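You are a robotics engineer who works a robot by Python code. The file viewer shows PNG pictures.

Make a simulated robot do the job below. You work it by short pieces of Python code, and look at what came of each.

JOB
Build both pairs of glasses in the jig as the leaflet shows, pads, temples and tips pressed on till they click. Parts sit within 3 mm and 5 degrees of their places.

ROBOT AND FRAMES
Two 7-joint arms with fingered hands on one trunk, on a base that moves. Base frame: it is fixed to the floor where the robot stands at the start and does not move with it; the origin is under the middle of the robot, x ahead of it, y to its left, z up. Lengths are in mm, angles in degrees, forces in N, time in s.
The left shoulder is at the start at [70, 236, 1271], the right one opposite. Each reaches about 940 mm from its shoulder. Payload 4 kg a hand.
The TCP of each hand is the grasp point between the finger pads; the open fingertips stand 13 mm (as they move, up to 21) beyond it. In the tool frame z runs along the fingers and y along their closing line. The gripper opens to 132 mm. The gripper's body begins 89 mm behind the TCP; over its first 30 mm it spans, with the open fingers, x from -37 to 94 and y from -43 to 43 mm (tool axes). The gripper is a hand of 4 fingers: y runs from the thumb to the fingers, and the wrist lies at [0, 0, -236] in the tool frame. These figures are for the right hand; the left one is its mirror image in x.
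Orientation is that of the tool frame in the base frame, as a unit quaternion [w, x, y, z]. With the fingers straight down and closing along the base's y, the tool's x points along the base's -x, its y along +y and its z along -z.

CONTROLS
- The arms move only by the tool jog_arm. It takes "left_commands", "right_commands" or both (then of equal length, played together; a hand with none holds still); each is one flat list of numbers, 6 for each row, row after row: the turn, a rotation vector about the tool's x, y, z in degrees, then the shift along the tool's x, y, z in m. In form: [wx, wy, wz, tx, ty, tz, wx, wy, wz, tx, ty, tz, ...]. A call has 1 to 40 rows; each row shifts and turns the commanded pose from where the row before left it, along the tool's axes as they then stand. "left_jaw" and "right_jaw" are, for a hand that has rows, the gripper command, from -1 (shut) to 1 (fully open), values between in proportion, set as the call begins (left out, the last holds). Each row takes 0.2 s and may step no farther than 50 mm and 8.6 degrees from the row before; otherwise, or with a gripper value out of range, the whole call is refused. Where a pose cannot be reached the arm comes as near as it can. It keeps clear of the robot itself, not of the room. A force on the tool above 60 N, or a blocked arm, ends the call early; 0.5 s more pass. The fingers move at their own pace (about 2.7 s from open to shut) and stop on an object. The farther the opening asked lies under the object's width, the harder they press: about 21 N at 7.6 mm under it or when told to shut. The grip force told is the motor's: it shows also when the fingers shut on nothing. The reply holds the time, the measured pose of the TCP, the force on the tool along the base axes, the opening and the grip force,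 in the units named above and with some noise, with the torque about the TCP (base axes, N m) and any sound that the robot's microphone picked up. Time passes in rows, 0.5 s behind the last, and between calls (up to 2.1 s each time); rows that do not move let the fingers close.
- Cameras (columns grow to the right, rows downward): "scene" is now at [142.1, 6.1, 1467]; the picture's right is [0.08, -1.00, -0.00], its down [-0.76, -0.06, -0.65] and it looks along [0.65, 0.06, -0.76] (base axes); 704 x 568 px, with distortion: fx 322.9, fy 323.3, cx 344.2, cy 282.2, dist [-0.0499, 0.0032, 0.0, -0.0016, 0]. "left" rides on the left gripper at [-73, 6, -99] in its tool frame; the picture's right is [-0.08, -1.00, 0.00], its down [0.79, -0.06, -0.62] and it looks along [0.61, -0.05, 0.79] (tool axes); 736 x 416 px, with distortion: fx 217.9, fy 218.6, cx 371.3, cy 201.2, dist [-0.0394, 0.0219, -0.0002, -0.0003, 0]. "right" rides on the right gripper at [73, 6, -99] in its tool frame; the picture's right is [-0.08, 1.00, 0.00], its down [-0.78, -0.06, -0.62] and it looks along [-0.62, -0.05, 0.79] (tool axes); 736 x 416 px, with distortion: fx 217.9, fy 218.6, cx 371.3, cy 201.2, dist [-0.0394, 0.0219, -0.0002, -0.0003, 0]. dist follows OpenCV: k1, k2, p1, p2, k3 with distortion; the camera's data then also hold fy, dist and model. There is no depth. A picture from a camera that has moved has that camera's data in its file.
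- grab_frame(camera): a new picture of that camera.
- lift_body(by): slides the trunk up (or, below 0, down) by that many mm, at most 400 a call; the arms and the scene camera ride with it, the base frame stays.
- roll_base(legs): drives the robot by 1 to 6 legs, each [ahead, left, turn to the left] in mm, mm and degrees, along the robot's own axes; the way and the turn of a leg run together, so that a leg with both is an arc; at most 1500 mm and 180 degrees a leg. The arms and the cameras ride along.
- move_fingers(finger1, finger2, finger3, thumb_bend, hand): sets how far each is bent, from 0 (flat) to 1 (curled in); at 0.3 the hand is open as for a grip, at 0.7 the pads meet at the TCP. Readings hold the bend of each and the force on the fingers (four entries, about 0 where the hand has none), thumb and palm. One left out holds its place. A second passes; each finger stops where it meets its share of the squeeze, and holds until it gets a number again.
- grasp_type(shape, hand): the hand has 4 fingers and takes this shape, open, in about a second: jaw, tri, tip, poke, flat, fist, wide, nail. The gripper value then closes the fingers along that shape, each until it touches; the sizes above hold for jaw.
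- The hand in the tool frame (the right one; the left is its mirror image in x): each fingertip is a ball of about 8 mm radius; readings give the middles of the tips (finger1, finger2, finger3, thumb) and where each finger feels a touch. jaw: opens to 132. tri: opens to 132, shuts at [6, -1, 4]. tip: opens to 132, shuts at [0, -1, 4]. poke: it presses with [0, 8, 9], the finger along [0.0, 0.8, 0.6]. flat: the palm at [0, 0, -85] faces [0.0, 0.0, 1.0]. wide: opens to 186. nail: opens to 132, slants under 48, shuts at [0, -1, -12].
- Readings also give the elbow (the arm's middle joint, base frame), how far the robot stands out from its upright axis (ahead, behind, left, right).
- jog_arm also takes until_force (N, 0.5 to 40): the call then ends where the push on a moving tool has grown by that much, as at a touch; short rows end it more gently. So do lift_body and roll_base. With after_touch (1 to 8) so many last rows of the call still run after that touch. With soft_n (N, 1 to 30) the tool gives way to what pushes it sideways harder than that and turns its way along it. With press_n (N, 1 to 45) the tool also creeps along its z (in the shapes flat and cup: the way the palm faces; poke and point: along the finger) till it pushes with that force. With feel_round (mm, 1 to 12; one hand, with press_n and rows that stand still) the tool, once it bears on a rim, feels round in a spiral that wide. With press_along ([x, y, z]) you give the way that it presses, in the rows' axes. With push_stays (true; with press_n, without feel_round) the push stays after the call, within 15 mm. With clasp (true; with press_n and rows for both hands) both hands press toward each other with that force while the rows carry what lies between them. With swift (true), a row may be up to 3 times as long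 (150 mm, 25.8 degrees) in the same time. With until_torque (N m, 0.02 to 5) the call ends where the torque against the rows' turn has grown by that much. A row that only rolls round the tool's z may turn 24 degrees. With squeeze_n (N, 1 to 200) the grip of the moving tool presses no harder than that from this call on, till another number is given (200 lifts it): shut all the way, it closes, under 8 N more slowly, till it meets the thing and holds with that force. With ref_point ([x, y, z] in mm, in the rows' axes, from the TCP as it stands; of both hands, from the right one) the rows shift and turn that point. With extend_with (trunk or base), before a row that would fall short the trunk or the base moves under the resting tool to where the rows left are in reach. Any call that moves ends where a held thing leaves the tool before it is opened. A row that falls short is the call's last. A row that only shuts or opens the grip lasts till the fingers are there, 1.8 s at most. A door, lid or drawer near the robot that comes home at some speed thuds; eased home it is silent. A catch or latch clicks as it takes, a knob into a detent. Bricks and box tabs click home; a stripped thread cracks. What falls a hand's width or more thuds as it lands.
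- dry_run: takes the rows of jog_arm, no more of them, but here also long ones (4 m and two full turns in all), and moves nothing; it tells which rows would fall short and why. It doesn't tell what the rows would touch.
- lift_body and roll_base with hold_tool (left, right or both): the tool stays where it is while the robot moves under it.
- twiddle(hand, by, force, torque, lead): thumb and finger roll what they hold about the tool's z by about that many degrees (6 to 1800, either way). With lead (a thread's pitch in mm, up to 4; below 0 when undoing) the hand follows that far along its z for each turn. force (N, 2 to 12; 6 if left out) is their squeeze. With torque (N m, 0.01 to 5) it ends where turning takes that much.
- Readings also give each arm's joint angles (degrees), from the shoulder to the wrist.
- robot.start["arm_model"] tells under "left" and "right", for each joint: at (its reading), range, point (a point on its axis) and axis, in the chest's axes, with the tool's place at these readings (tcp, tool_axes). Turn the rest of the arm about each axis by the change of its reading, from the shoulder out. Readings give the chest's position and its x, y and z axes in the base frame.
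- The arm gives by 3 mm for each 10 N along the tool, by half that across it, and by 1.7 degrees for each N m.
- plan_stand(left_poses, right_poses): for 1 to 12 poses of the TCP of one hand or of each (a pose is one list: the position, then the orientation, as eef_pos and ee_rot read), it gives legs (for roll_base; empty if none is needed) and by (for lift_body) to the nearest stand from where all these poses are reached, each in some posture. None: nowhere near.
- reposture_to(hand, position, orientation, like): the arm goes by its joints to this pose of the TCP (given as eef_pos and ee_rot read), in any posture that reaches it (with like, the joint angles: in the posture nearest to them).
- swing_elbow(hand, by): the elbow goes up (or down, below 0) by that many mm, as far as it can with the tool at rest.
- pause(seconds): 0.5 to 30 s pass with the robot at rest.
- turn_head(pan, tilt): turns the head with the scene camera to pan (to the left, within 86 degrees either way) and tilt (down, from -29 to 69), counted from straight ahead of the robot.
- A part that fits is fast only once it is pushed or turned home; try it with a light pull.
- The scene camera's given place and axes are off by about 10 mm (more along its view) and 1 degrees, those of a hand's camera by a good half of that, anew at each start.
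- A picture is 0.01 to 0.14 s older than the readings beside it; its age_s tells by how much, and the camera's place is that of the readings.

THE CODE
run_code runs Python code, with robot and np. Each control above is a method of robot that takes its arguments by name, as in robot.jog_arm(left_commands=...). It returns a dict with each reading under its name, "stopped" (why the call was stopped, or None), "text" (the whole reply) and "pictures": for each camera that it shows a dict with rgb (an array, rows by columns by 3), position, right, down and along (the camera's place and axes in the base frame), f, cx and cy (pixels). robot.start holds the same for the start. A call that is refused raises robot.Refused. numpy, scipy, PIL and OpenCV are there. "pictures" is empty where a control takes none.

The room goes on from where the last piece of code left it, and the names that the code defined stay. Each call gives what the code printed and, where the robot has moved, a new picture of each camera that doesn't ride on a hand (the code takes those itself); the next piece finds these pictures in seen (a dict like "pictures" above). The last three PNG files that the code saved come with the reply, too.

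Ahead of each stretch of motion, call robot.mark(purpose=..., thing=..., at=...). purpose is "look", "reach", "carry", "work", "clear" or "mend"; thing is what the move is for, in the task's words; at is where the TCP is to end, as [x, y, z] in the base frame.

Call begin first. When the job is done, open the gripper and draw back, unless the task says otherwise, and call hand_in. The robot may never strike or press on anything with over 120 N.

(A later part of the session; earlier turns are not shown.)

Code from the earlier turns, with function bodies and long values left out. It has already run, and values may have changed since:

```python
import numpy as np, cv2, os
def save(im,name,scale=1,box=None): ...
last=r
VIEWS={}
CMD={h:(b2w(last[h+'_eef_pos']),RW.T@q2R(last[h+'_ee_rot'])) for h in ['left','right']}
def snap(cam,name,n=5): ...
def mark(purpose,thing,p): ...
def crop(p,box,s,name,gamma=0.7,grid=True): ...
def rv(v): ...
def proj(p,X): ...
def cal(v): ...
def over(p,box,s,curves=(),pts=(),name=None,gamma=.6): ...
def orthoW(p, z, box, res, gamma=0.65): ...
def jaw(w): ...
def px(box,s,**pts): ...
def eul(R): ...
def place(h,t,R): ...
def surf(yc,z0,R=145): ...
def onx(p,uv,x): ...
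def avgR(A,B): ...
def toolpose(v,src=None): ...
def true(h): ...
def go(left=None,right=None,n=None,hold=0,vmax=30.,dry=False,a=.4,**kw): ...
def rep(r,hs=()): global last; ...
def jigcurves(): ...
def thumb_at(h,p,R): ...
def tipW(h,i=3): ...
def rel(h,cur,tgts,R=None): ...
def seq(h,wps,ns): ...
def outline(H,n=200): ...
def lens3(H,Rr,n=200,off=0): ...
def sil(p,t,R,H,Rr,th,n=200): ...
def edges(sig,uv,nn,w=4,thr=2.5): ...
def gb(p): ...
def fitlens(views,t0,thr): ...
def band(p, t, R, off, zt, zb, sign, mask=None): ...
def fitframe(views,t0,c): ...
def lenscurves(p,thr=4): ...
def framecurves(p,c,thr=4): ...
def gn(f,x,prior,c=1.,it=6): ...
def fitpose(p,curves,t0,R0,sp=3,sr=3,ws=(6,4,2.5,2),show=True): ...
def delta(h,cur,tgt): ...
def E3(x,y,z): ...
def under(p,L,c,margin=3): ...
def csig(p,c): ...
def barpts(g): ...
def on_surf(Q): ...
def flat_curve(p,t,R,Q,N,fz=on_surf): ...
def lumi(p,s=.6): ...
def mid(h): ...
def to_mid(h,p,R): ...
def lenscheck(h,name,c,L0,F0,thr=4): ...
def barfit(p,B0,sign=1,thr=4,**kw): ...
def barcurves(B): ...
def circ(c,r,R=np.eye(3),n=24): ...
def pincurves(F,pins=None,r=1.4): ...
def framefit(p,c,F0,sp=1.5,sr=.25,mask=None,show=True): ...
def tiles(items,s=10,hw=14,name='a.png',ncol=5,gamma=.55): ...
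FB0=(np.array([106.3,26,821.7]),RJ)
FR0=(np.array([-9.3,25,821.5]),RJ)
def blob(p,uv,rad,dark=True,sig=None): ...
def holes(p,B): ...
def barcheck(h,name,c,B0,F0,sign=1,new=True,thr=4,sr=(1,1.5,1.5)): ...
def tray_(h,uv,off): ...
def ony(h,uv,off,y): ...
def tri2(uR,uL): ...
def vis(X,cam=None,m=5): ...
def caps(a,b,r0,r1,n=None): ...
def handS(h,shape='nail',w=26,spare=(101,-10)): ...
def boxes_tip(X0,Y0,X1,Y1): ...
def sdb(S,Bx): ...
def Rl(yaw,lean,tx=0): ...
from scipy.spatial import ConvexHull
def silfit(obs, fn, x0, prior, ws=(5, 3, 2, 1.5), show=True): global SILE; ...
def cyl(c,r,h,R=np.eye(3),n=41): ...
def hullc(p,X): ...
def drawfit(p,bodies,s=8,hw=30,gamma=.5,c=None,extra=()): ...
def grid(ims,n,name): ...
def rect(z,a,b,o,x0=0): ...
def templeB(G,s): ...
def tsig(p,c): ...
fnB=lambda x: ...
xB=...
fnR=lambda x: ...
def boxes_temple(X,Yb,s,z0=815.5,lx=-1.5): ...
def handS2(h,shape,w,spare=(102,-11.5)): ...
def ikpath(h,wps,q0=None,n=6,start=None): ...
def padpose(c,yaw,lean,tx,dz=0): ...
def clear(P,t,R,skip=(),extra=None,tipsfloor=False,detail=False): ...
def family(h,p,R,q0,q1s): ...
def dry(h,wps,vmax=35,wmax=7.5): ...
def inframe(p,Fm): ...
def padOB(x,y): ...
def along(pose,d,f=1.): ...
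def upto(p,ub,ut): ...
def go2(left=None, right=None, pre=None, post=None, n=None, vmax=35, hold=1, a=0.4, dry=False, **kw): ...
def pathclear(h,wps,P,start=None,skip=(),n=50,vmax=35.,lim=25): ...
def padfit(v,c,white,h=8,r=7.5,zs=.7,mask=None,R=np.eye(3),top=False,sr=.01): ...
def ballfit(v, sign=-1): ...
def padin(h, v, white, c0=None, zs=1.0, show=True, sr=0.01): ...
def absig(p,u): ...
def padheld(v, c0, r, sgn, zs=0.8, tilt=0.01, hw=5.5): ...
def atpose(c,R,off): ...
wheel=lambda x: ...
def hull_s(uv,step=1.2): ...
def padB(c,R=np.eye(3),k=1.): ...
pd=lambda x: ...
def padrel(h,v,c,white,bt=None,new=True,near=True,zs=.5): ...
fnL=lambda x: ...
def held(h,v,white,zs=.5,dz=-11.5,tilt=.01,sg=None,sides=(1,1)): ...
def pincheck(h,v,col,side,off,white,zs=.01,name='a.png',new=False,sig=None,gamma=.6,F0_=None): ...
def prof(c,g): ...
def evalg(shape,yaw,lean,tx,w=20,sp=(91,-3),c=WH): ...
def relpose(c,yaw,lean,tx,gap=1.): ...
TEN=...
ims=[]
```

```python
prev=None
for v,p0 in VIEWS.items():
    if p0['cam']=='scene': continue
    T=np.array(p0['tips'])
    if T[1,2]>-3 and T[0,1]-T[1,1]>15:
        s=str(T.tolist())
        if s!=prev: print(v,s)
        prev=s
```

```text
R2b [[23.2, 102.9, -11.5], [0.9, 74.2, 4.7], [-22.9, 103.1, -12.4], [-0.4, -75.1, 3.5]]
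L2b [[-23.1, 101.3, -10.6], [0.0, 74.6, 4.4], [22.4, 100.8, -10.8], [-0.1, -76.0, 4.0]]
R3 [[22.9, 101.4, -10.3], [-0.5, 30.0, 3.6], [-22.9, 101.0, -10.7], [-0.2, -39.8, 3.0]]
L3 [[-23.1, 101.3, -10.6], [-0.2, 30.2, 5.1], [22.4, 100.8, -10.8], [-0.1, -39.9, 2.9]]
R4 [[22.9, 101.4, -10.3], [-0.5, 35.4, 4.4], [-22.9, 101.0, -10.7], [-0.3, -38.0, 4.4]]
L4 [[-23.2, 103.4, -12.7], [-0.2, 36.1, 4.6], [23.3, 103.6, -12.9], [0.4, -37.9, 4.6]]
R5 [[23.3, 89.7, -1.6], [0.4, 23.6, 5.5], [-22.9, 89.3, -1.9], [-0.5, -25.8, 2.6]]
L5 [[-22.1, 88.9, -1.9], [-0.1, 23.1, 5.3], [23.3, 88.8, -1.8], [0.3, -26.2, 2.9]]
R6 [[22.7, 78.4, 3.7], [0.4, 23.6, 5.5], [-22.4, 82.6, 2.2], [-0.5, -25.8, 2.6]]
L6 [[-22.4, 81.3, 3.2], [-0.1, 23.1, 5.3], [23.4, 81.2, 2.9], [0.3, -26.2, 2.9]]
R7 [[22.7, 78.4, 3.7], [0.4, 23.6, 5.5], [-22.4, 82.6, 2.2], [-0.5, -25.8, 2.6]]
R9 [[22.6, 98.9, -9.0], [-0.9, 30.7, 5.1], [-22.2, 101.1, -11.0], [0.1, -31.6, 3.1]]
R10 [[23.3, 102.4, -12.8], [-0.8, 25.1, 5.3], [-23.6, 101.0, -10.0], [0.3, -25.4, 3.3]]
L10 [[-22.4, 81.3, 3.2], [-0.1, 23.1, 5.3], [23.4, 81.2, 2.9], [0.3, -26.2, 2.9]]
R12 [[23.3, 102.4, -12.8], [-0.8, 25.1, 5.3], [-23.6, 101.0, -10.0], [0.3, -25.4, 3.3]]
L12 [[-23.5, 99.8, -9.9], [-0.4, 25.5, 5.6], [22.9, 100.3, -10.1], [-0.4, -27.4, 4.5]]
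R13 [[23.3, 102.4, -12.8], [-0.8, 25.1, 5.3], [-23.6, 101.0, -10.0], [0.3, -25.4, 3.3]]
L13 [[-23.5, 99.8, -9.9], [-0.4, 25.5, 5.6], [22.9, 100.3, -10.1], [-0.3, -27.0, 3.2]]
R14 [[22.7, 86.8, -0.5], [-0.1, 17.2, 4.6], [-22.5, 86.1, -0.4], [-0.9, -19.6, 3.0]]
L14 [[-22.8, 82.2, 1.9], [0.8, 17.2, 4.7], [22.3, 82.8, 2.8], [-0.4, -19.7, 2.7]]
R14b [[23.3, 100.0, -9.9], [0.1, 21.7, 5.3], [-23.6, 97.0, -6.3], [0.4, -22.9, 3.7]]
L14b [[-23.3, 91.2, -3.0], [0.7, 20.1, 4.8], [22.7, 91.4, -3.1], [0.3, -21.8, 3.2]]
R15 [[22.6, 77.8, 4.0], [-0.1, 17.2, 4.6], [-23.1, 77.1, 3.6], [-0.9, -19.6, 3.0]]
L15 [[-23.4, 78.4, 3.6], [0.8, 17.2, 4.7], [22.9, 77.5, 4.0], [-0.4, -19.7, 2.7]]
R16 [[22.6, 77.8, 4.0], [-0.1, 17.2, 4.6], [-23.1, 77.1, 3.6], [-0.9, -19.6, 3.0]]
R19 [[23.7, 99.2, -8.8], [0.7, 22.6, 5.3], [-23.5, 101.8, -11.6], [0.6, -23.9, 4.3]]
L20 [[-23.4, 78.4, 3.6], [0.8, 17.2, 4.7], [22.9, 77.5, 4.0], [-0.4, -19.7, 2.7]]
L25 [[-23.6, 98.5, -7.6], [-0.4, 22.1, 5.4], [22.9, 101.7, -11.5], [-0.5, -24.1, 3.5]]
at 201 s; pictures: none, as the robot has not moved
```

```python
GT=xB[6:].copy()
M_T=np.array([0,-.8,3.8])
TS={'tBlueL':-1,'tBlueR':1,'tRedR':1,'tRedL':-1}
TP={'tBlueL':np.array([137.,-125.8,815.4,0,-1.,0]),'tBlueR':np.array([136.7,-301,815.4,0,-1.,0]),'tRedR':np.array([135,178,815.4,0,-1.,0]),'tRedL':np.array([134.4,353,815.4,0,-1.,0])}
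def tmodel(s): 
    Bs=templeB(GT,s)
    return lambda x:[x[:3]+B_@rv(x[3:6]).T for B_ in Bs]
def gpt(x,s,h=62): return x[:3]+rv(x[3:6])@[0,s*(1.65+3.91*(h-46.5)/42.7),h]
def tgrasp(k,yaw,tx,h=62):
    R_=Rl(yaw,0,tx);return gpt(TP[k],TS[k],h)-R_@M_T,R_
gR=tgrasp('tBlueL',0,-9);gL=tgrasp('tRedR',180,-9);print(gR[0],gL[0])
hR=(gR[0]+[0,0,78],gR[1]);hL=(gL[0]+[0,0,78],gL[1])
t0,R0=CMD['right']
wR=[(t0+[0,0,42],R0),(np.array([62,5,925.]),Rl(-68,4,-5)),(np.array([105,-85,962.]),Rl(-22,1,-8)),hR]
pathclear('right',wR,handS2('right','nail',21),skip=['padBL']);ikpath('right',wR+[gR])
wL=[(np.array([118,225,975.]),Rl(179,0,-6)),hL]
pathclear('left',wL,handS2('left','tip',60));ikpath('left',wL+[gL])
for h,g,hv in [('right',gR,hR),('left',gL,hL)]:
    pathclear(h,[g],handS2(h,'tip',28),start=hv,lim=40);print(clear(handS2(h,'tip',4,(77,4)),*g,skip=['tBlueL','tRedR'],detail=True))
```

```text
[ 135.9 -128.7  881.3] [133.9 180.9 881.3]
right clear: {'red': (7.9, 'thumb', 0), 'blue': (9.5, 'tipF', 0), 'padBR': (18.7, 'tipF', 0)}
[ 56.  42. 870.] [-91.7  -3.1   6.3] q [ 82.   6. -95.  83. -76.  -9. 167.] err 0.0 margin 5
[ 62.   5. 925.] [-68.  -5.   4.] q [  97.   11. -105.   92.  -70.    4.  149.] err 0.0 margin 14
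[105. -85. 962.] [-22.  -8.   1.] q [ 104.   22. -111.   92.  -65.   13.   93.] err 0.0 margin 19
[ 136. -129.  959.] [-0. -9.  0.] q [ 103.   25. -112.   84.  -66.   18.   61.] err 0.0 margin 18
[ 136. -129.  881.] [-0. -9.  0.] q [  92.   25. -109.   80.  -65.   10.   56.] err 0.0 margin 19
left clear: {}
[118. 225. 975.] [179.  -6.   0.] q [ 109.   39. -117.   91.  -70.   18.   50.] err 0.0 margin 14
[134. 181. 959.] [180.  -9.   0.] q [ 104.   35. -114.   86.  -68.   18.   53.] err 0.0 margin 16
[134. 181. 881.] [180.  -9.   0.] q [  93.   34. -109.   82.  -66.   10.   48.] err 0.0 margin 18
right clear: {'tBlueL': (9.2, 'tipT', 29), 'eW1': (36.2, 'tipT', 49)}
[(30.3, 'blue', 'spare'), (47.0, 'eW1', 'tipT'), (51.1, 'scrap', 'spare'), (56.5, 'trayB', 'tipT')]
left clear: {'tRedR': (9.0, 'tipT', 29), 'eB2': (36.0, 'tipT', 49)}
[(29.0, 'blue', 'spare'), (46.8, 'eB2', 'tipT'), (55.9, 'trayR', 'tipT'), (71.3, 'eB1', 'thumb')]
at 201 s; pictures: none, as the robot has not moved
```

```python
mark('reach','temples (blue left, red right)',hR[0])
r=robot.grasp_type(shape='tip',hand='left');rep(r)
r=go2(left=wL,right=wR,pre={'right':2,'left':6},n={'left':9},vmax=30,hold=1,right_jaw=jaw(21),left_jaw=jaw(28))
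r=robot.grasp_type(shape='tip',hand='right');rep(r)
def tfit(v,k,x0=None,prior=[2,2,1,1.5,1.5,3],new=True,mask=None,ws=(4,3,2,1.5),thr=3):
    h='left' if v[0]=='L' else 'right'
    if new: snap(h,v,6)
    p=cal(v);fn=tmodel(TS[k]);col='red' if 'Red' in k else 'blue'
    x=silfit([(p,tsig(p,col),thr,mask)],fn,TP[k] if x0 is None else x0,prior,ws=ws)
    return x,p,fn
def tdraw(p,B,s=None,extra=(),pad=14,H=900,gamma=.6):
    u=proj(p,np.vstack(B));lo=np.clip(u.min(0)-pad,0,[736,416]).astype(int);hi=np.clip(u.max(0)+pad,0,[736,416]).astype(int);box=np.r_[lo,hi];s=H/(hi[1]-lo[1])
    im=over(p,box,s,list(extra),gamma=gamma)
    for X in B:
        uv=(proj(p,hullc(p,X))-box[:2]+.5)*s-.5;cv2.polylines(im,[np.round(uv*8).astype(np.int32)],False,(0,255,0),1,cv2.LINE_AA,3)
    for e in SILE:
        if e[0] is p:
            for q in e[6]: cv2.circle(im,tuple(int(a) for a in (q-box[:2]+.5)*s),1,(255,255,0),-1)
    return im[:H] if len(im)>=H else np.vstack([im,np.zeros((H-len(im),)+im.shape[1:],np.uint8)])
x1,p1,fn1=tfit('R66','tBlueL');a=tdraw(p1,fn1(x1))
x2,p2,fn2=tfit('L52','tRedR');b=tdraw(p2,fn2(x2))
save(np.hstack([b,a]),'a.png')
save(np.vstack([crop(p2,[0,0,736,416],1.4,None,.7,False),crop(p1,[0,0,736,416],1.4,None,.7,False)]),'b.png')
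```

```text
t 201.9 stopped None
rows {'left': 15, 'right': 18} every row is in reach
t 208.0 stopped None
  err [-0.4 -0.8 -2.4] [-0.  -0.2 -0.1]
  left [133.5 180.1 956.9] [180.   -9.2  -0.1] F [-0.1  0.4  0.4] w 28.2 g 0.1 ff [0.1, 0.1, 0.0, 0.0, 0.0, 0.0] q [ 105.   36. -115.   88.  -66.   18.   54.]
    tips [  0.2  22.6   5.   -0.4 -24.1   4. ] W [133.7 157.  955.5 133.1 203.2 949.1] spare [102.4 -13.1 103.3 -12.2]
  err [-0.8 -2.3  0.2] [-0.3  0.1 -0.1]
  right [ 135.2 -131.   959.4] [-0.3 -8.9 -0.1] F [ 0.3  0.1 -1. ] w 20.6 g 0.0 ff [0.0, 0.1, 0.0, 0.1, 0.1, 0.1] q [ 106.   25. -116.   87.  -63.   19.   64.]
    tips [  0.2  17.8 -10.5  -0.2 -20.6 -12.8] W [ 135.  -115.1  972.6  135.2 -153.3  968.9] spare [101.7 -12.4 102.9 -12.5]
t 208.9 stopped None
[ 136.82 -125.84  815.5    -0.05   -1.79    0.72] medres 0.38 [24, 15, 52, 21, 20, 6] sd [0.43 0.22 0.97 0.17 0.43 1.32]
[135.18 177.29 815.53  -0.1   -1.78  -0.23] medres 0.34 [22, 15, 51, 21, 20, 6] sd [0.42 0.22 0.97 0.18 0.38 1.3 ]
at 209 s; pictures: scene, a.png, b.png
```

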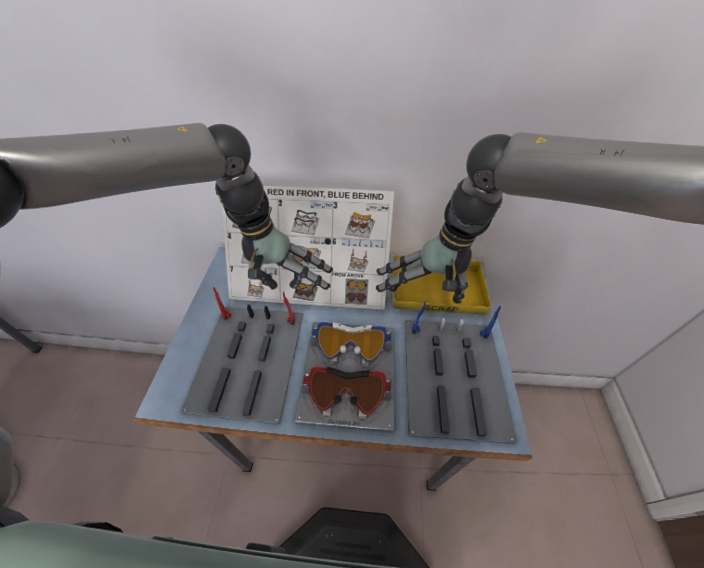

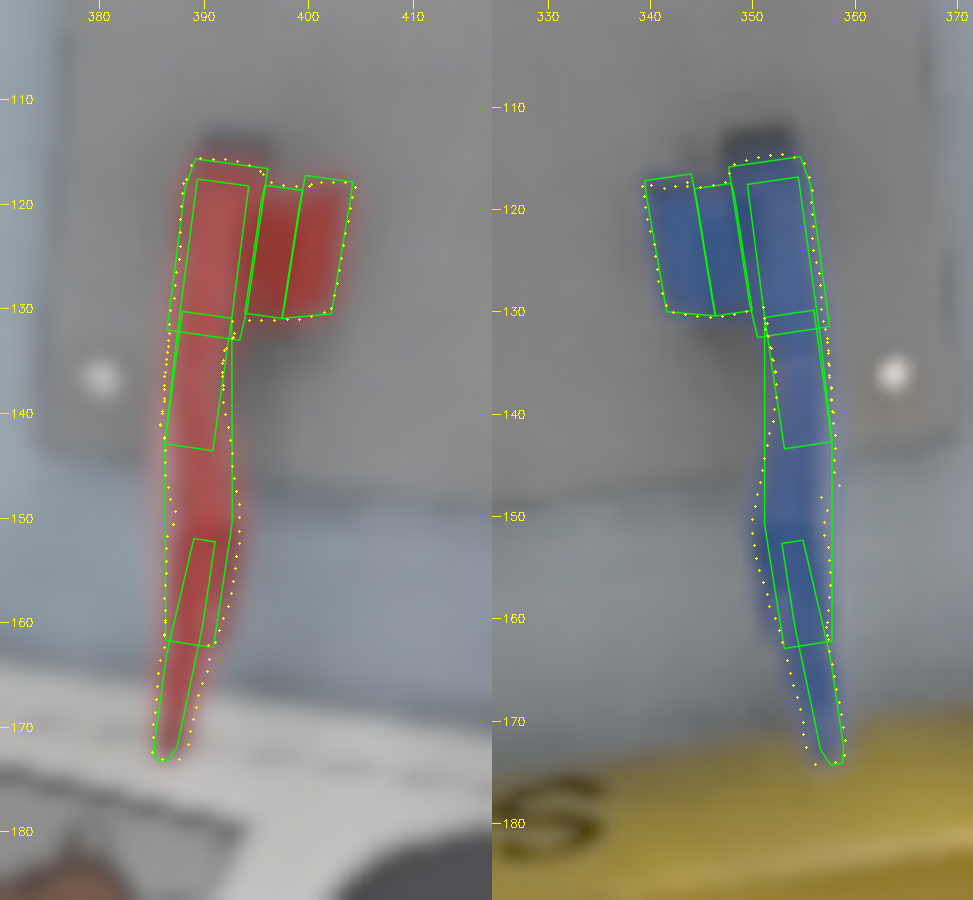

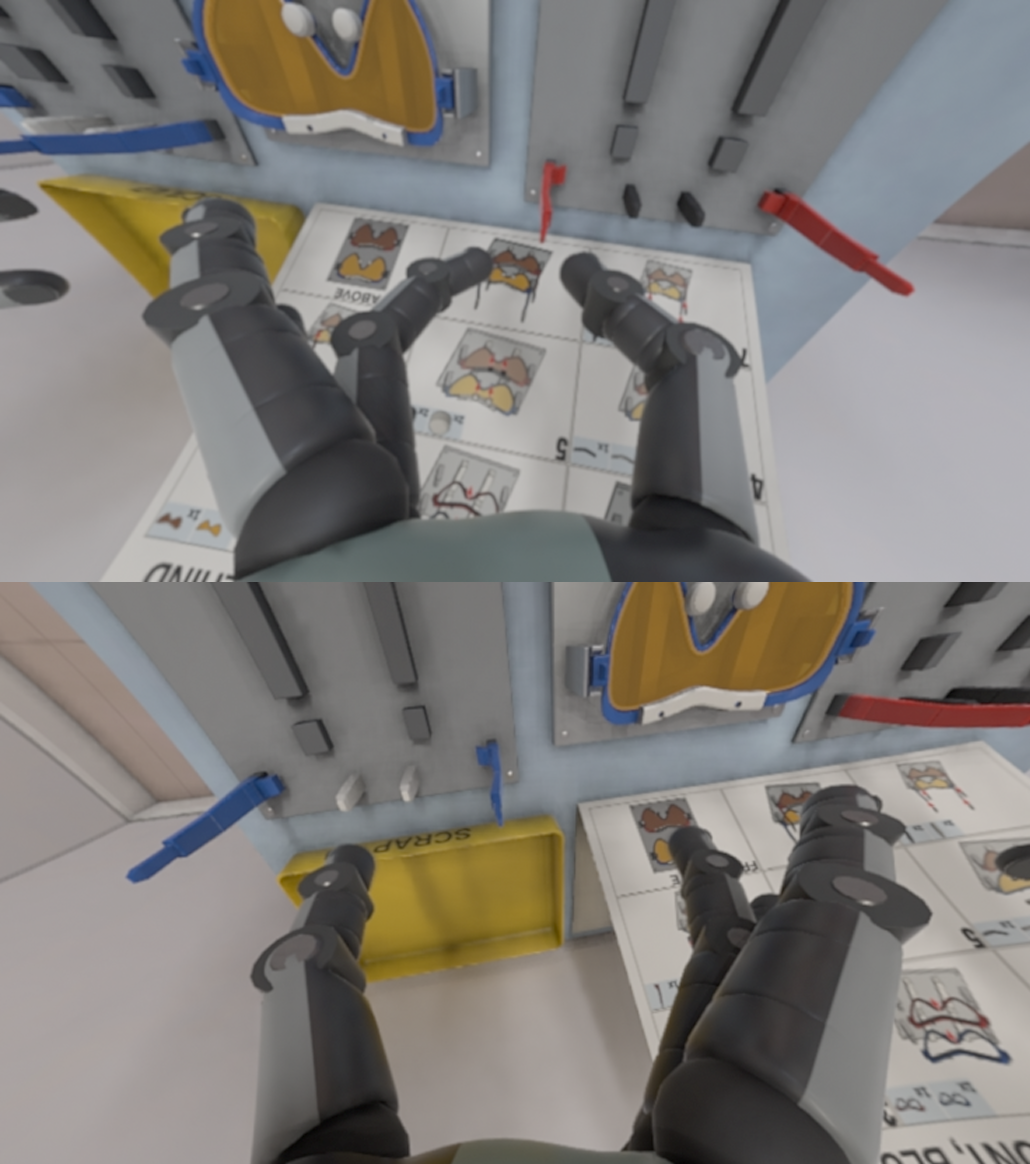

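```python
TP['tBlueL']=np.array([136.9,-125.8,815.4,0,-1.78,0]);TP['tRedR']=np.array([135.2,177.4,815.4,0,-1.78,0])
TP['tBlueR'][4]=-1.78;TP['tRedL'][4]=-1.78
gR=tgrasp('tBlueL',0,-9);gL=tgrasp('tRedR',180,-9);print(gR[0],gL[0])
mark('reach','temples (blue left, red right)',gR[0])
r=go2(left=gL,right=gR,n={'left':10,'right':10},hold=1,right_jaw=jaw(26))
def trel(v,k,new=True,bt=None,mask=None,x0=None,prior=[2,2,1,1.5,1.5,3]):
    x,p,fn=tfit(v,k,x0=x0,new=new,mask=mask,prior=prior);t,R=p['tool']
    T=np.array(VIEWS[v]['tips'])[[1,3]]
    if bt is None: bt=ballfit(v)
    Rt=rv(x[3:6]);b=(t+bt@R.T-x[:3])@Rt;hh=b[:,2].mean();yb=TS[k]*(1.65+3.91*(hh-46.5)/42.7);sg=np.sign(R[1,1])
    print('balls tool',bt.ravel(),'read',T.ravel(),'\n in temple',b.ravel(),'off X %.2f Y %.2f h %.1f'%(b[:,0].mean(),b[:,1].mean()+.55*sg-yb,hh))
    return x,p,fn
x1,p1,fn1=trel('R67','tBlueL');a=tdraw(p1,fn1(x1),pad=40)
x2,p2,fn2=trel('L53','tRedR');b=tdraw(p2,fn2(x2),pad=40)
save(np.hstack([b,a]),'a.png')
```

```text
[ 135.  -128.7  881.2] [133.3 180.3 881.2]
rows {'left': 10, 'right': 10} every row is in reach
t 211.6 stopped None
  err [-0.3  1.1 -0.3] [-0.  -0.1  0. ]
  left [133.  181.4 880.9] [180.   -9.1   0. ] F [-0.2 -0.2 -0.2] w 28.2 g 0.0 ff [0.0, 0.0, 0.0, 0.0, 0.0, 0.0] q [  98.   34. -118.   85.  -60.   14.   52.]
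    tips [  0.2  22.6   5.   -0.4 -24.1   4. ] W [133.2 158.3 879.6 132.6 204.5 873.1] spare [102.4 -13.1 103.3 -12.2]
  err [ 0.6 -0.6 -0.5] [-0.3  0.1 -0.2]
  right [ 135.6 -129.3  880.7] [-0.3 -8.9 -0.2] F [-0.2  0.2  0.1] w 27.2 g 0.8 ff [0.0, 0.0, 0.0, 0.1, 0.1, 0.0] q [  98.   23. -119.   83.  -57.   14.   62.]
    tips [ -0.3  18.6   5.   -0.5 -24.2   3.8] W [ 136.  -110.1  878.7  136.  -152.6  873.3] spare [99.4 -9.5 97.9 -8.5]
[ 137.39 -124.76  815.78    0.23   -2.03    1.44] medres 0.32 [30, 37, 78, 35, 26, 7] sd [0.42 0.17 0.85 0.11 0.49 0.69]
balls tool [ -0.2  21.    5.   -0.1 -24.7   3.8] read [ -0.3  18.6   5.   -0.5 -24.2   3.8] 
 in temple [  1.2  17.3  63.2  -0.5 -28.1  57.5] off X 0.35 Y -1.96 h 60.4
[134.67 177.06 815.59  -0.24  -2.14  -0.1 ] medres 0.39 [29, 47, 86, 37, 25, 7] sd [0.44 0.16 0.87 0.11 0.47 0.79]
balls tool [ -0.   22.2   5.    0.2 -23.1   4. ] read [  0.2  22.6   5.   -0.4 -24.1   4. ] 
 in temple [  0.7 -18.7  63.8   0.6  26.3  57.8] off X 0.67 Y 0.28 h 60.8
at 212 s; pictures: scene, a.png
```

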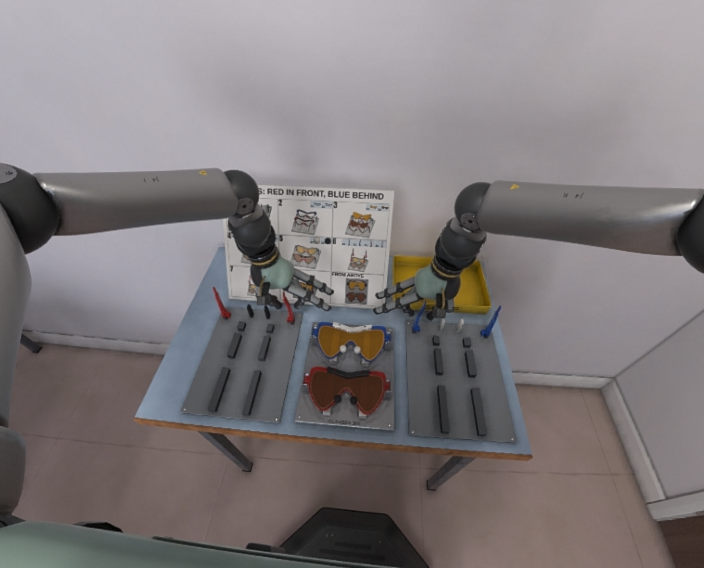

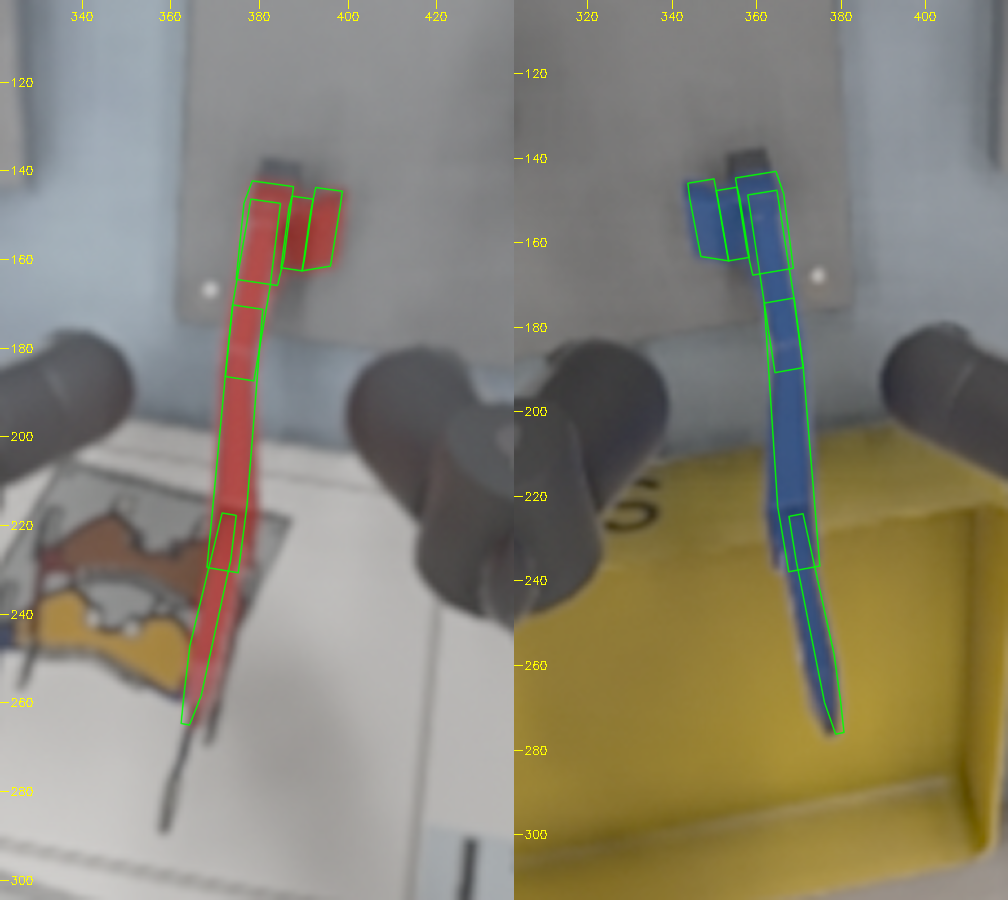

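```python
print(last['clock'],last['left_grip_width'],last['right_grip_width'])
def templeC(G,s):
    a0,b0,hs,a1,b1,o1,z2,a2,b2,o2,z3,a3,b3,o3,a4,b4,z4,z5,ty,tz0,tz1,tz2,x1,x2,x3,x4,o4,o5,x5,ta=G
    Bs=[np.vstack([rect(0,a0,b0,0),rect(hs,a0,b0,0)]),np.vstack([rect(hs,a1,b1,o1,x1),rect(z2,a2,b2,o2,x2)]),np.vstack([rect(z2,a2,b2,o2,x2),rect(z3,a3,b3,o3,x3)]),
        np.vstack([rect(z3,a4,b4,o4,x4),rect(z4,a4,b4,o5,x5),rect(z5,a4*.62,b4*.5,o5,x5)]),
        np.array([[i*ta,y,z] for i in [1,-1] for y,z in [(ty,tz0),(ty,tz1),(ty-5,tz2),(ty-5,tz0)]]),np.array([[i*ta,y,z] for i in [1,-1] for y,z in [(b0,tz2),(ty-5,tz2),(ty-5,1),(b0,1)]])]
    return [B_*[1,s,1] for B_ in Bs]
G0=np.r_[GT,-.3,-1.4,-2.8,-2.8,5.56,5.56,-3.4,5.8]
SETS=[('R66','tBlueL'),('R67','tBlueL'),('L52','tRedR'),('L53','tRedR'),('L52','tRedL'),('R66','tBlueR'),('R66','tRedR'),('L52','tBlueL'),('R47','tBlueL'),('R47','tBlueR'),('R67','tBlueR'),('L53','tRedL'),('R31','tBlueR'),('R32','tBlueR'),('L44','tRedL')]
ims=[]
for v,k in SETS:
    p=cal(v);B=[TP[k][:3]+b for b in templeC(G0,TS[k])];SILE=[]
    try: im=tdraw(p,B,pad=8,H=300)
    except Exception as e: print(v,k,e);continue
    o=np.zeros((450,450,3),np.uint8);s=min(450/im.shape[0],450/im.shape[1]);im=cv2.resize(im,None,fx=s,fy=s);o[:im.shape[0],:im.shape[1]]=im[:450,:450];cv2.putText(o,v+k,(5,440),0,.5,(255,255,0),1);ims.append(o)
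while len(ims)%4: ims.append(np.zeros_like(ims[0]))
save(np.vstack([np.hstack(ims[i:i+4]) for i in range(0,len(ims),4)]),'a.png')
```

```text
211.6 28.2 27.2
at 212 s; pictures: a.png
```

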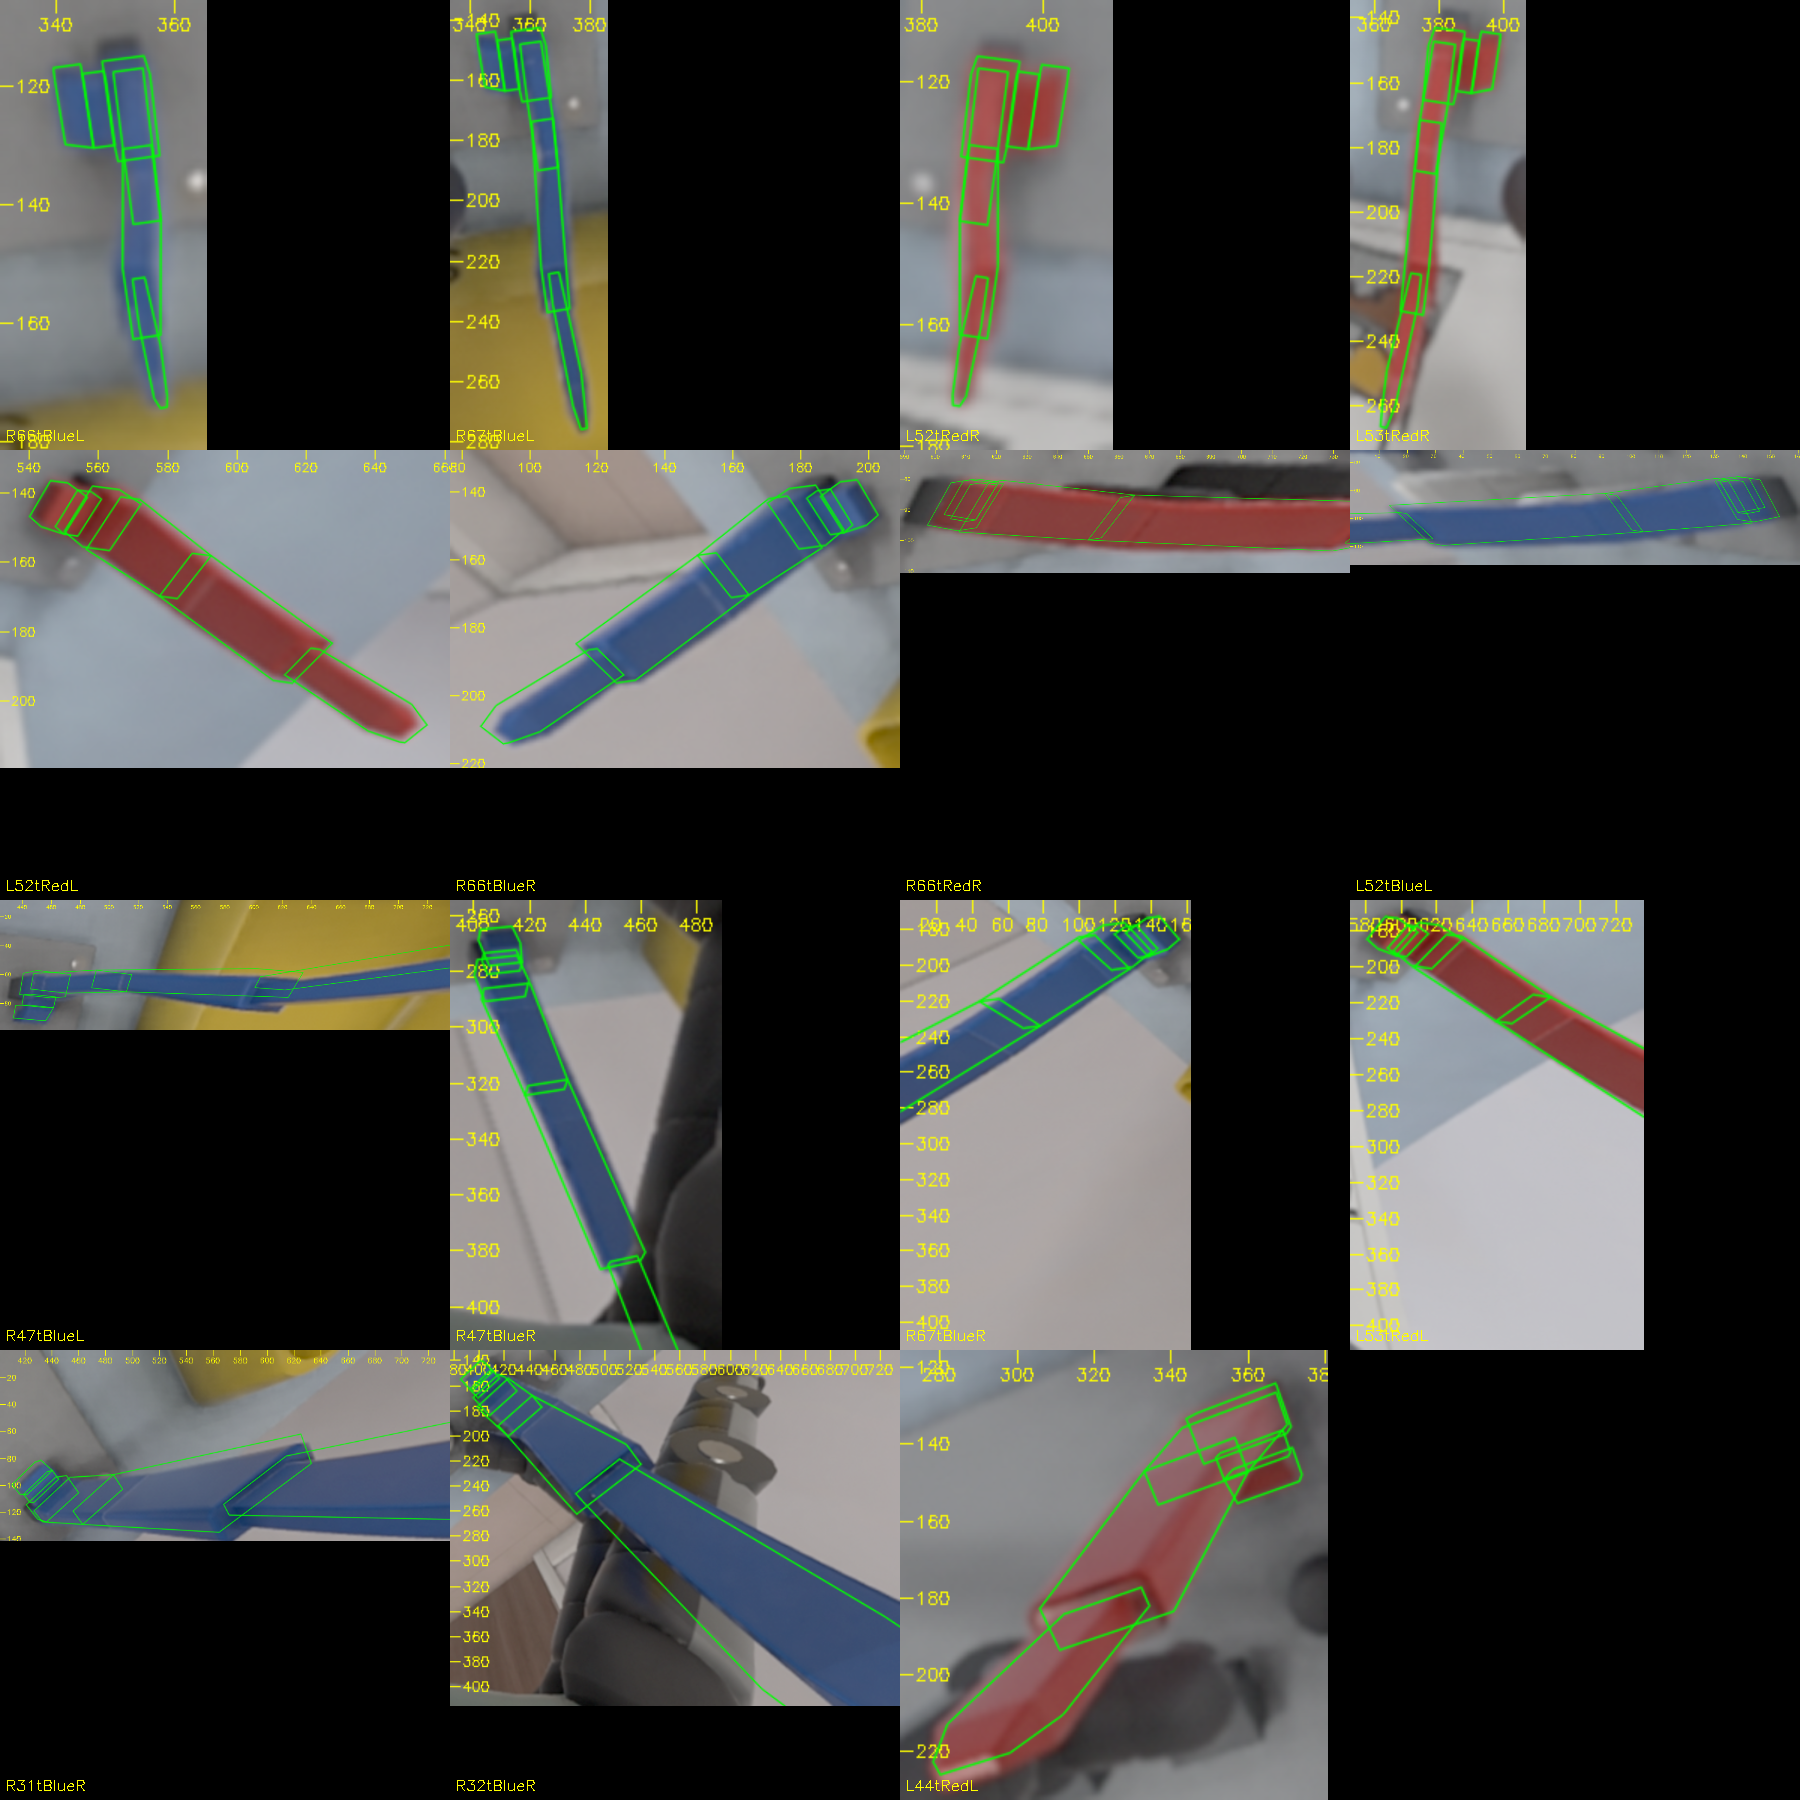

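```python
TK=['tBlueL','tBlueR','tRedR','tRedL'];VN=sorted(set(v for v,k in SETS))
G0=np.r_[GT,-.3,-1.4,-2.8,-2.8,5.9,5.9,-3.2,5.8];G0[6]=55;G0[7]=5.8;G0[9]=2.2;G0[12]=2.2;G0[13]=5.9;G0[15]=1.1
pG=np.array([.5,.4,1,.5,.4,.4,1.5,.5,.4,.7,1.5,.5,.4,1,.5,.4,1.5,1.5,.5,1,1,1,.7,1.5,2,2,1,1,2,.5])
def unp(z):
    G=G0+z[:30];tp={k:np.r_[TP[k][:3],0,0,0]+z[30+6*i:36+6*i] for i,k in enumerate(TK)};vo={v:z[54+6*i:60+6*i] for i,v in enumerate(VN)};return G,tp,vo
prior=np.r_[pG,np.tile([1.5,1.5,.4,.25,.25,1],4),np.tile([.8,.8,.8,.25,.25,.25],len(VN))]
PV={v:cal(v) for v in VN};SG={(v,k):tsig(PV[v],'red' if 'Red' in k else 'blue') for v,k in SETS}
def bodies(z,v,k):
    G,tp,vo=unp(z);x=tp[k];c=PV[v]['position'];Rv_=rv(vo[v][3:]);Rt=rv(x[3:])
    return [(x[:3]+b@Rt.T-c)@Rv_.T+c+vo[v][:3] for b in templeC(G,TS[k])]
z=np.zeros(len(prior))
for w in [7,5,3,2,1.5]:
    E=[]
    for v,k in SETS:
        p=PV[v];B=bodies(z,v,k);ws_=w*(2 if v in('R31','R32') and w>2 else 1)
        UV=[proj(p,X) for X in B]
        for bi,(X,uv) in enumerate(zip(B,UV)):
            if ((X-p['position'])@p['along']).min()<8 or np.abs(uv).max()>1500: continue
            I,J,U,Nn=hull_s(uv,1.5 if v not in('R31','R32') else 5);q=uv[I]*(1-U)+uv[J]*U;e,ok=edges(SG[v,k],q,Nn,ws_,3)
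            for bj,uv2 in enumerate(UV):
                if bj!=bi and np.abs(uv2).max()<1e4: eq=ConvexHull(uv2).equations;ok&=((q+Nn*1.0)@eq[:,:2].T+eq[:,2]).max(1)>0
            E.append((v,k,bi,I[ok],J[ok],U[ok],Nn[ok],e[ok]))
    def f(z):
        o=[];cache={}
        for v,k,bi,I,J,U,Nn,e in E:
            if not len(I): continue
            if (v,k) not in cache: cache[v,k]=bodies(z,v,k)
            X=cache[v,k][bi];o.append(((proj(PV[v],X[I]*(1-U)+X[J]*U)-e)*Nn).sum(1)*(.4 if v in('R31','R32') else 1))
        return np.concatenate(o)
    z,r0,sd=gn(f,z,prior,c=w/4,it=2);print(w,np.median(np.abs(r0)),len(r0))
GC,tp,vo=unp(z)
with np.printoptions(precision=2):
    print(dict(zip('a0 b0 hs a1 b1 o1 z2 a2 b2 o2 z3 a3 b3 o3 a4 b4 z4 z5 ty tz0 tz1 tz2 x1 x2 x3 x4 o4 o5 x5 ta'.split(),np.round(GC,2).tolist())));print(tp);print(vo)
ims=[]
for v,k in SETS:
    SILE=[];im=tdraw(PV[v],bodies(z,v,k),pad=8,H=450)
    o=np.zeros((450,450,3),np.uint8);s=min(450/im.shape[0],450/im.shape[1]);im=cv2.resize(im,None,fx=s,fy=s,interpolation=cv2.INTER_AREA);o[:im.shape[0],:im.shape[1]]=im[:450,:450];ims.append(o)
while len(ims)%4: ims.append(np.zeros_like(ims[0]))
save(np.vstack([np.hstack(ims[i:i+4]) for i in range(0,len(ims),4)]),'a.png')
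```

```text
7 0.24585700657951587 2958
5 0.23954645638505537 3194
3 0.23060224578957825 3180
2 0.21518369543838314 3085
1.5 0.19496740120895045 2986
{'a0': 7.63, 'b0': 3.63, 'hs': 11.06, 'a1': 7.98, 'b1': 2.01, 'o1': -0.79, 'z2': 55.87, 'a2': 6.02, 'b2': 2.02, 'o2': 1.72, 'z3': 89.33, 'a3': 4.6, 'b3': 2.51, 'o3': 6.29, 'a4': 2.83, 'b4': 1.35, 'z4': 108.94, 'z5': 112.71, 'ty': 13.06, 'tz0': -5.12, 'tz1': 2.58, 'tz2': 6.65, 'x1': 0.06, 'x2': -0.19, 'x3': -3.09, 'x4': -3.07, 'o4': 6.21, 'o5': 6.09, 'x5': -2.94, 'ta': 5.93}
{'tBlueL': array([ 136.93, -126.21,  815.6 ,   -0.1 ,    0.02,    0.76]), 'tBlueR': array([ 137.96, -302.91,  815.17,    0.01,    0.03,    0.  ]), 'tRedR': array([135.09, 177.33, 815.35,  -0.02,   0.01,   0.97]), 'tRedL': array([133.85, 353.26, 815.75,   0.15,  -0.04,  -0.18])}
{'L44': array([-0.08,  0.04,  0.95,  0.09, -0.06, -0.03]), 'L52': array([ 0.28, -0.04,  0.09, -0.07,  0.01,  0.06]), 'L53': array([-0.42, -0.03,  0.1 ,  0.04, -0.03,  0.12]), 'R31': array([-0.48, -0.55, -0.25,  0.02, -0.02, -0.04]), 'R32': array([0.06, 0.1 , 0.45, 0.02, 0.01, 0.01]), 'R47': array([ 0.18, -0.88,  0.13,  0.1 , -0.01,  0.1 ]), 'R66': array([ 0.11,  0.05, -0.53,  0.17,  0.02, -0.01]), 'R67': array([0.53, 0.71, 0.15, 0.04, 0.02, 0.03])}
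at 212 s; pictures: a.png
```

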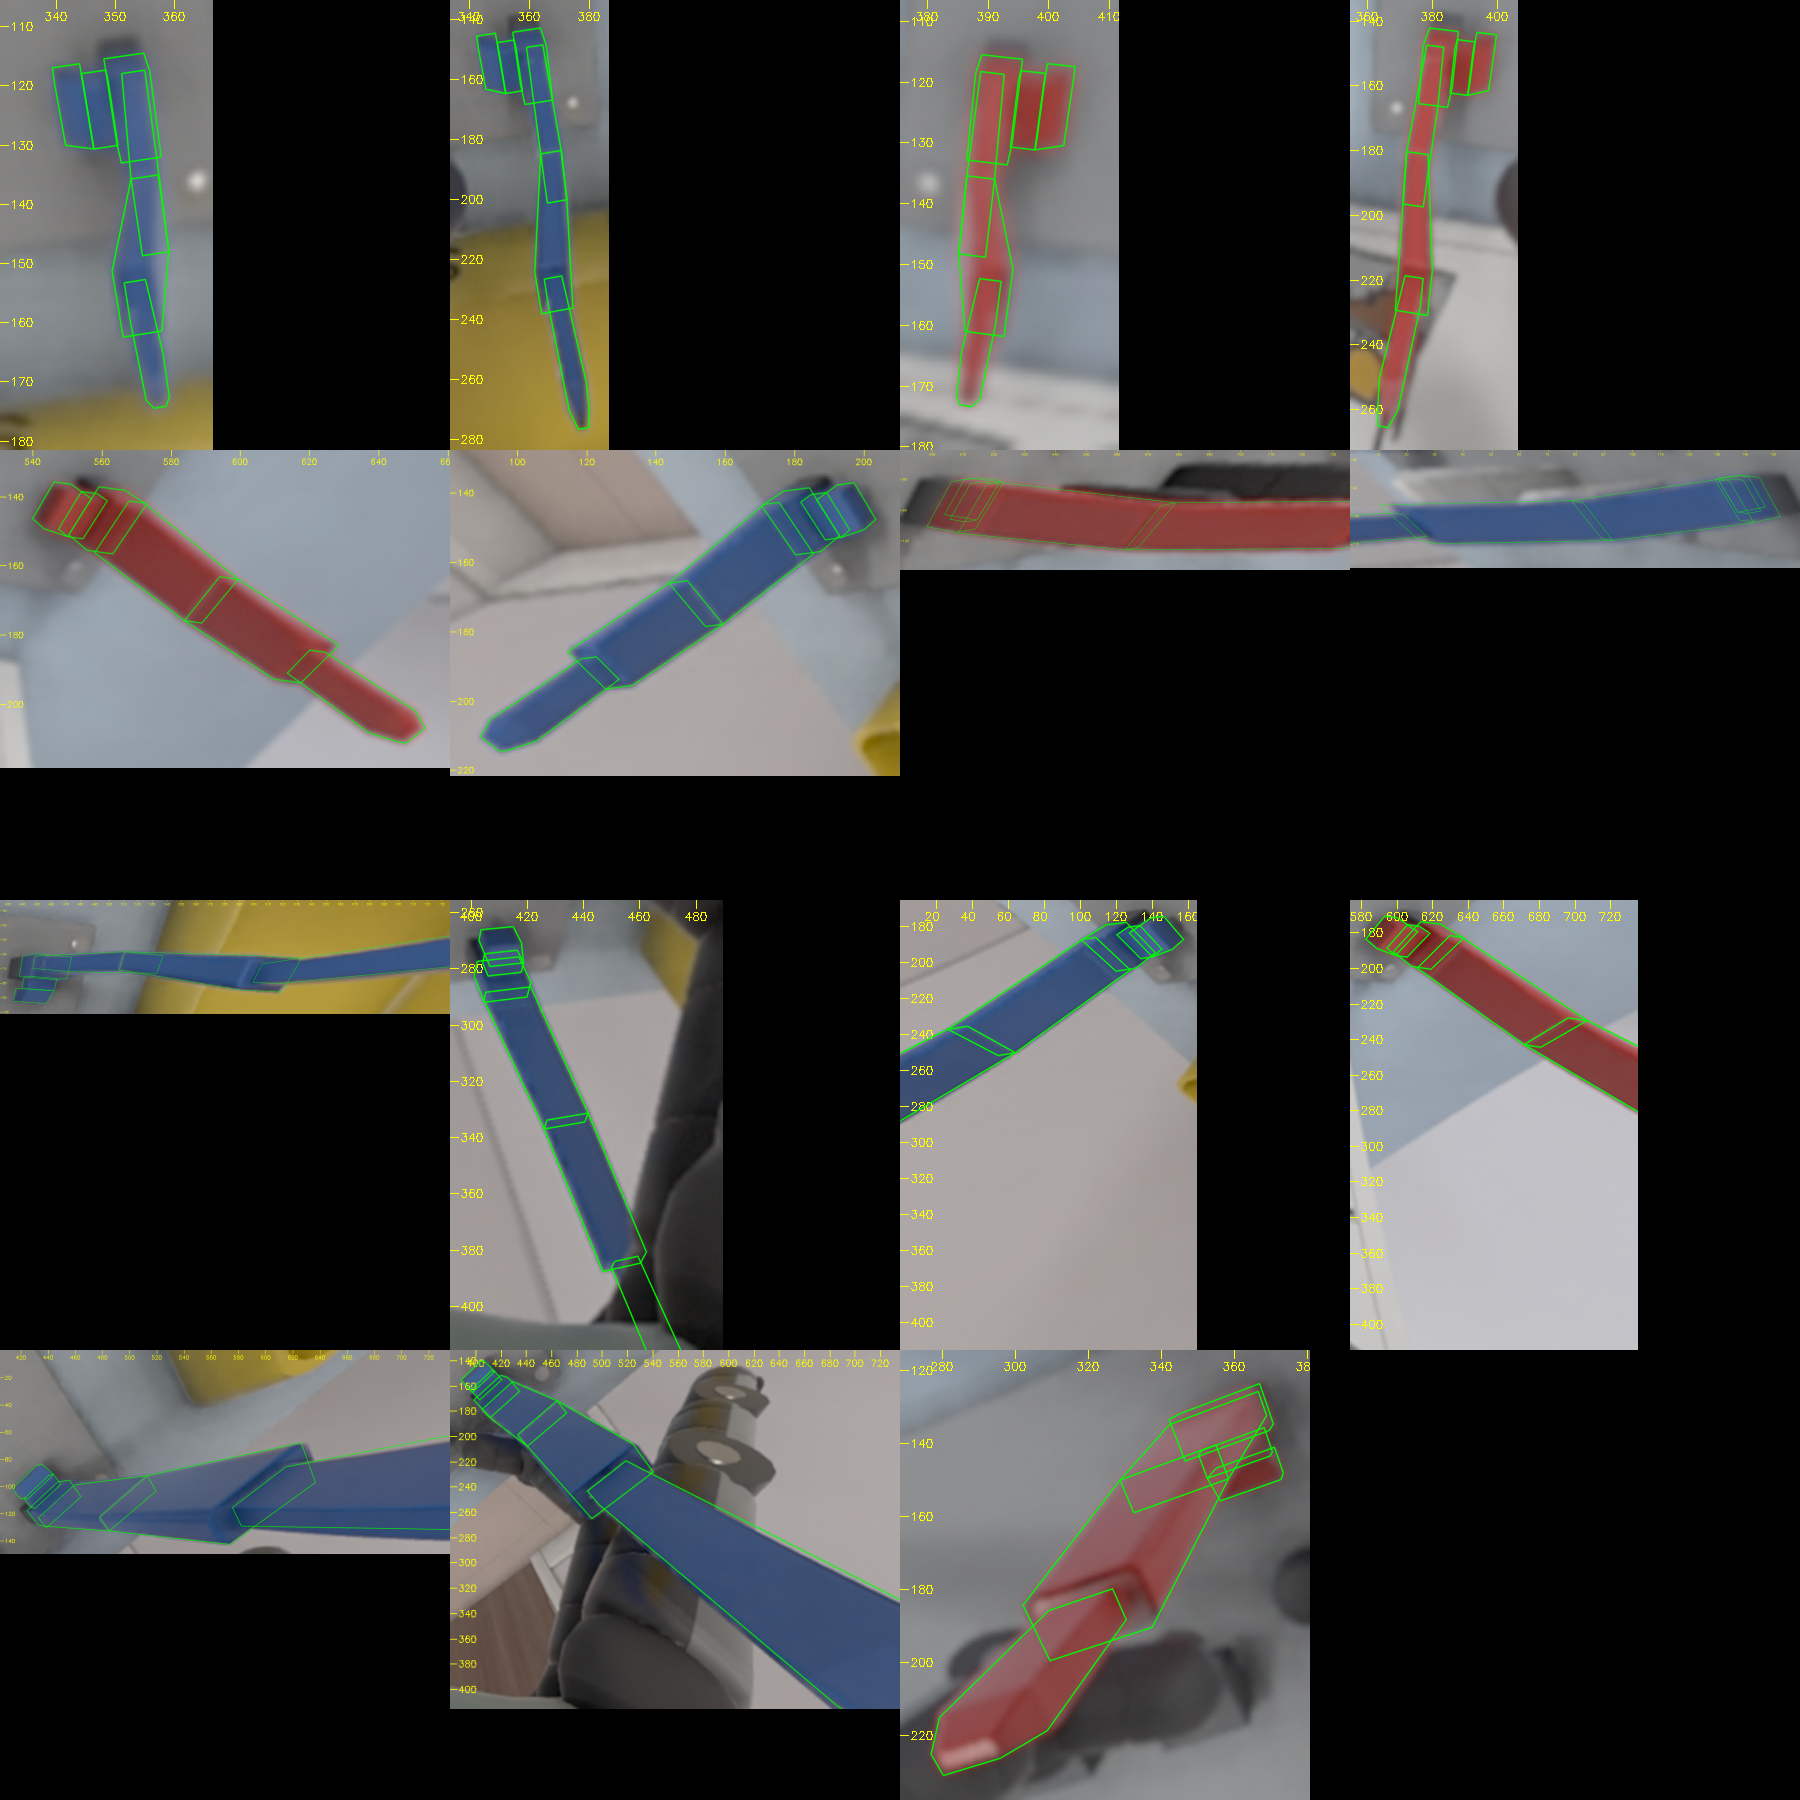

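```python
for k in TK: TP[k]=np.r_[tp[k][:3],0,0,0]
def tmodel(s):
    Bs=templeC(GC,s)
    return lambda x:[x[:3]+B_@rv(x[3:6]).T for B_ in Bs]
def bl(s,h): return np.array([np.interp(h,[GC[2],GC[6],GC[10]],[GC[22],GC[23],GC[24]]),s*np.interp(h,[GC[2],GC[6],GC[10]],[GC[5],GC[9],GC[13]]),h])
def gpt(x,s,h=65): return x[:3]+rv(x[3:6])@bl(s,h)
def trel(v,k,new=True,bt=None,mask=None,x0=None,prior=[2,2,1,1.5,1.5,3]):
    x,p,fn=tfit(v,k,x0=x0,new=new,mask=mask,prior=prior);t,R=p['tool']
    Rt=rv(x[3:6]);m=(t+R@M_T-x[:3])@Rt;d=m-bl(TS[k],m[2])
    print('shut pinch - blade',d[:2],'h %.1f'%m[2],'| base in tool',R.T@(x[:3]-t),'rot',x[3:6])
    return x,p,fn,d
x1,p1,fn1,d1=trel('R67','tBlueL',new=False);x2,p2,fn2,d2=trel('L53','tRedR',new=False)
print(VIEWS['R67']['tips'],VIEWS['L53']['tips'])
```

```text
[ 137.53 -125.42  815.66   -0.07    0.14   -0.73] medres 0.18 [30, 64, 91, 72, 28, 10] sd [0.32 0.11 0.61 0.07 0.35 0.52]
shut pinch - blade [-1.4 -1.7] h 61.2 | base in tool [-1.7 -6.2 64.9] rot [-0.1  0.1 -0.7]
[134.98 177.54 815.04   0.01   0.11   1.35] medres 0.15 [31, 61, 81, 66, 28, 9] sd [0.37 0.12 0.71 0.08 0.38 0.6 ]
shut pinch - blade [-1.3  1.5] h 62.0 | base in tool [ 2.  -6.7 65.6] rot [0.  0.1 1.3]
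[[22.9, 99.4, -9.5], [-0.3, 18.6, 5.0], [-23.2, 97.9, -8.5], [-0.5, -24.2, 3.8]] [[-23.3, 102.4, -13.1], [0.2, 22.6, 5.0], [23.1, 103.3, -12.2], [-0.4, -24.1, 4.0]]
at 212 s; pictures: none, as the robot has not moved
```

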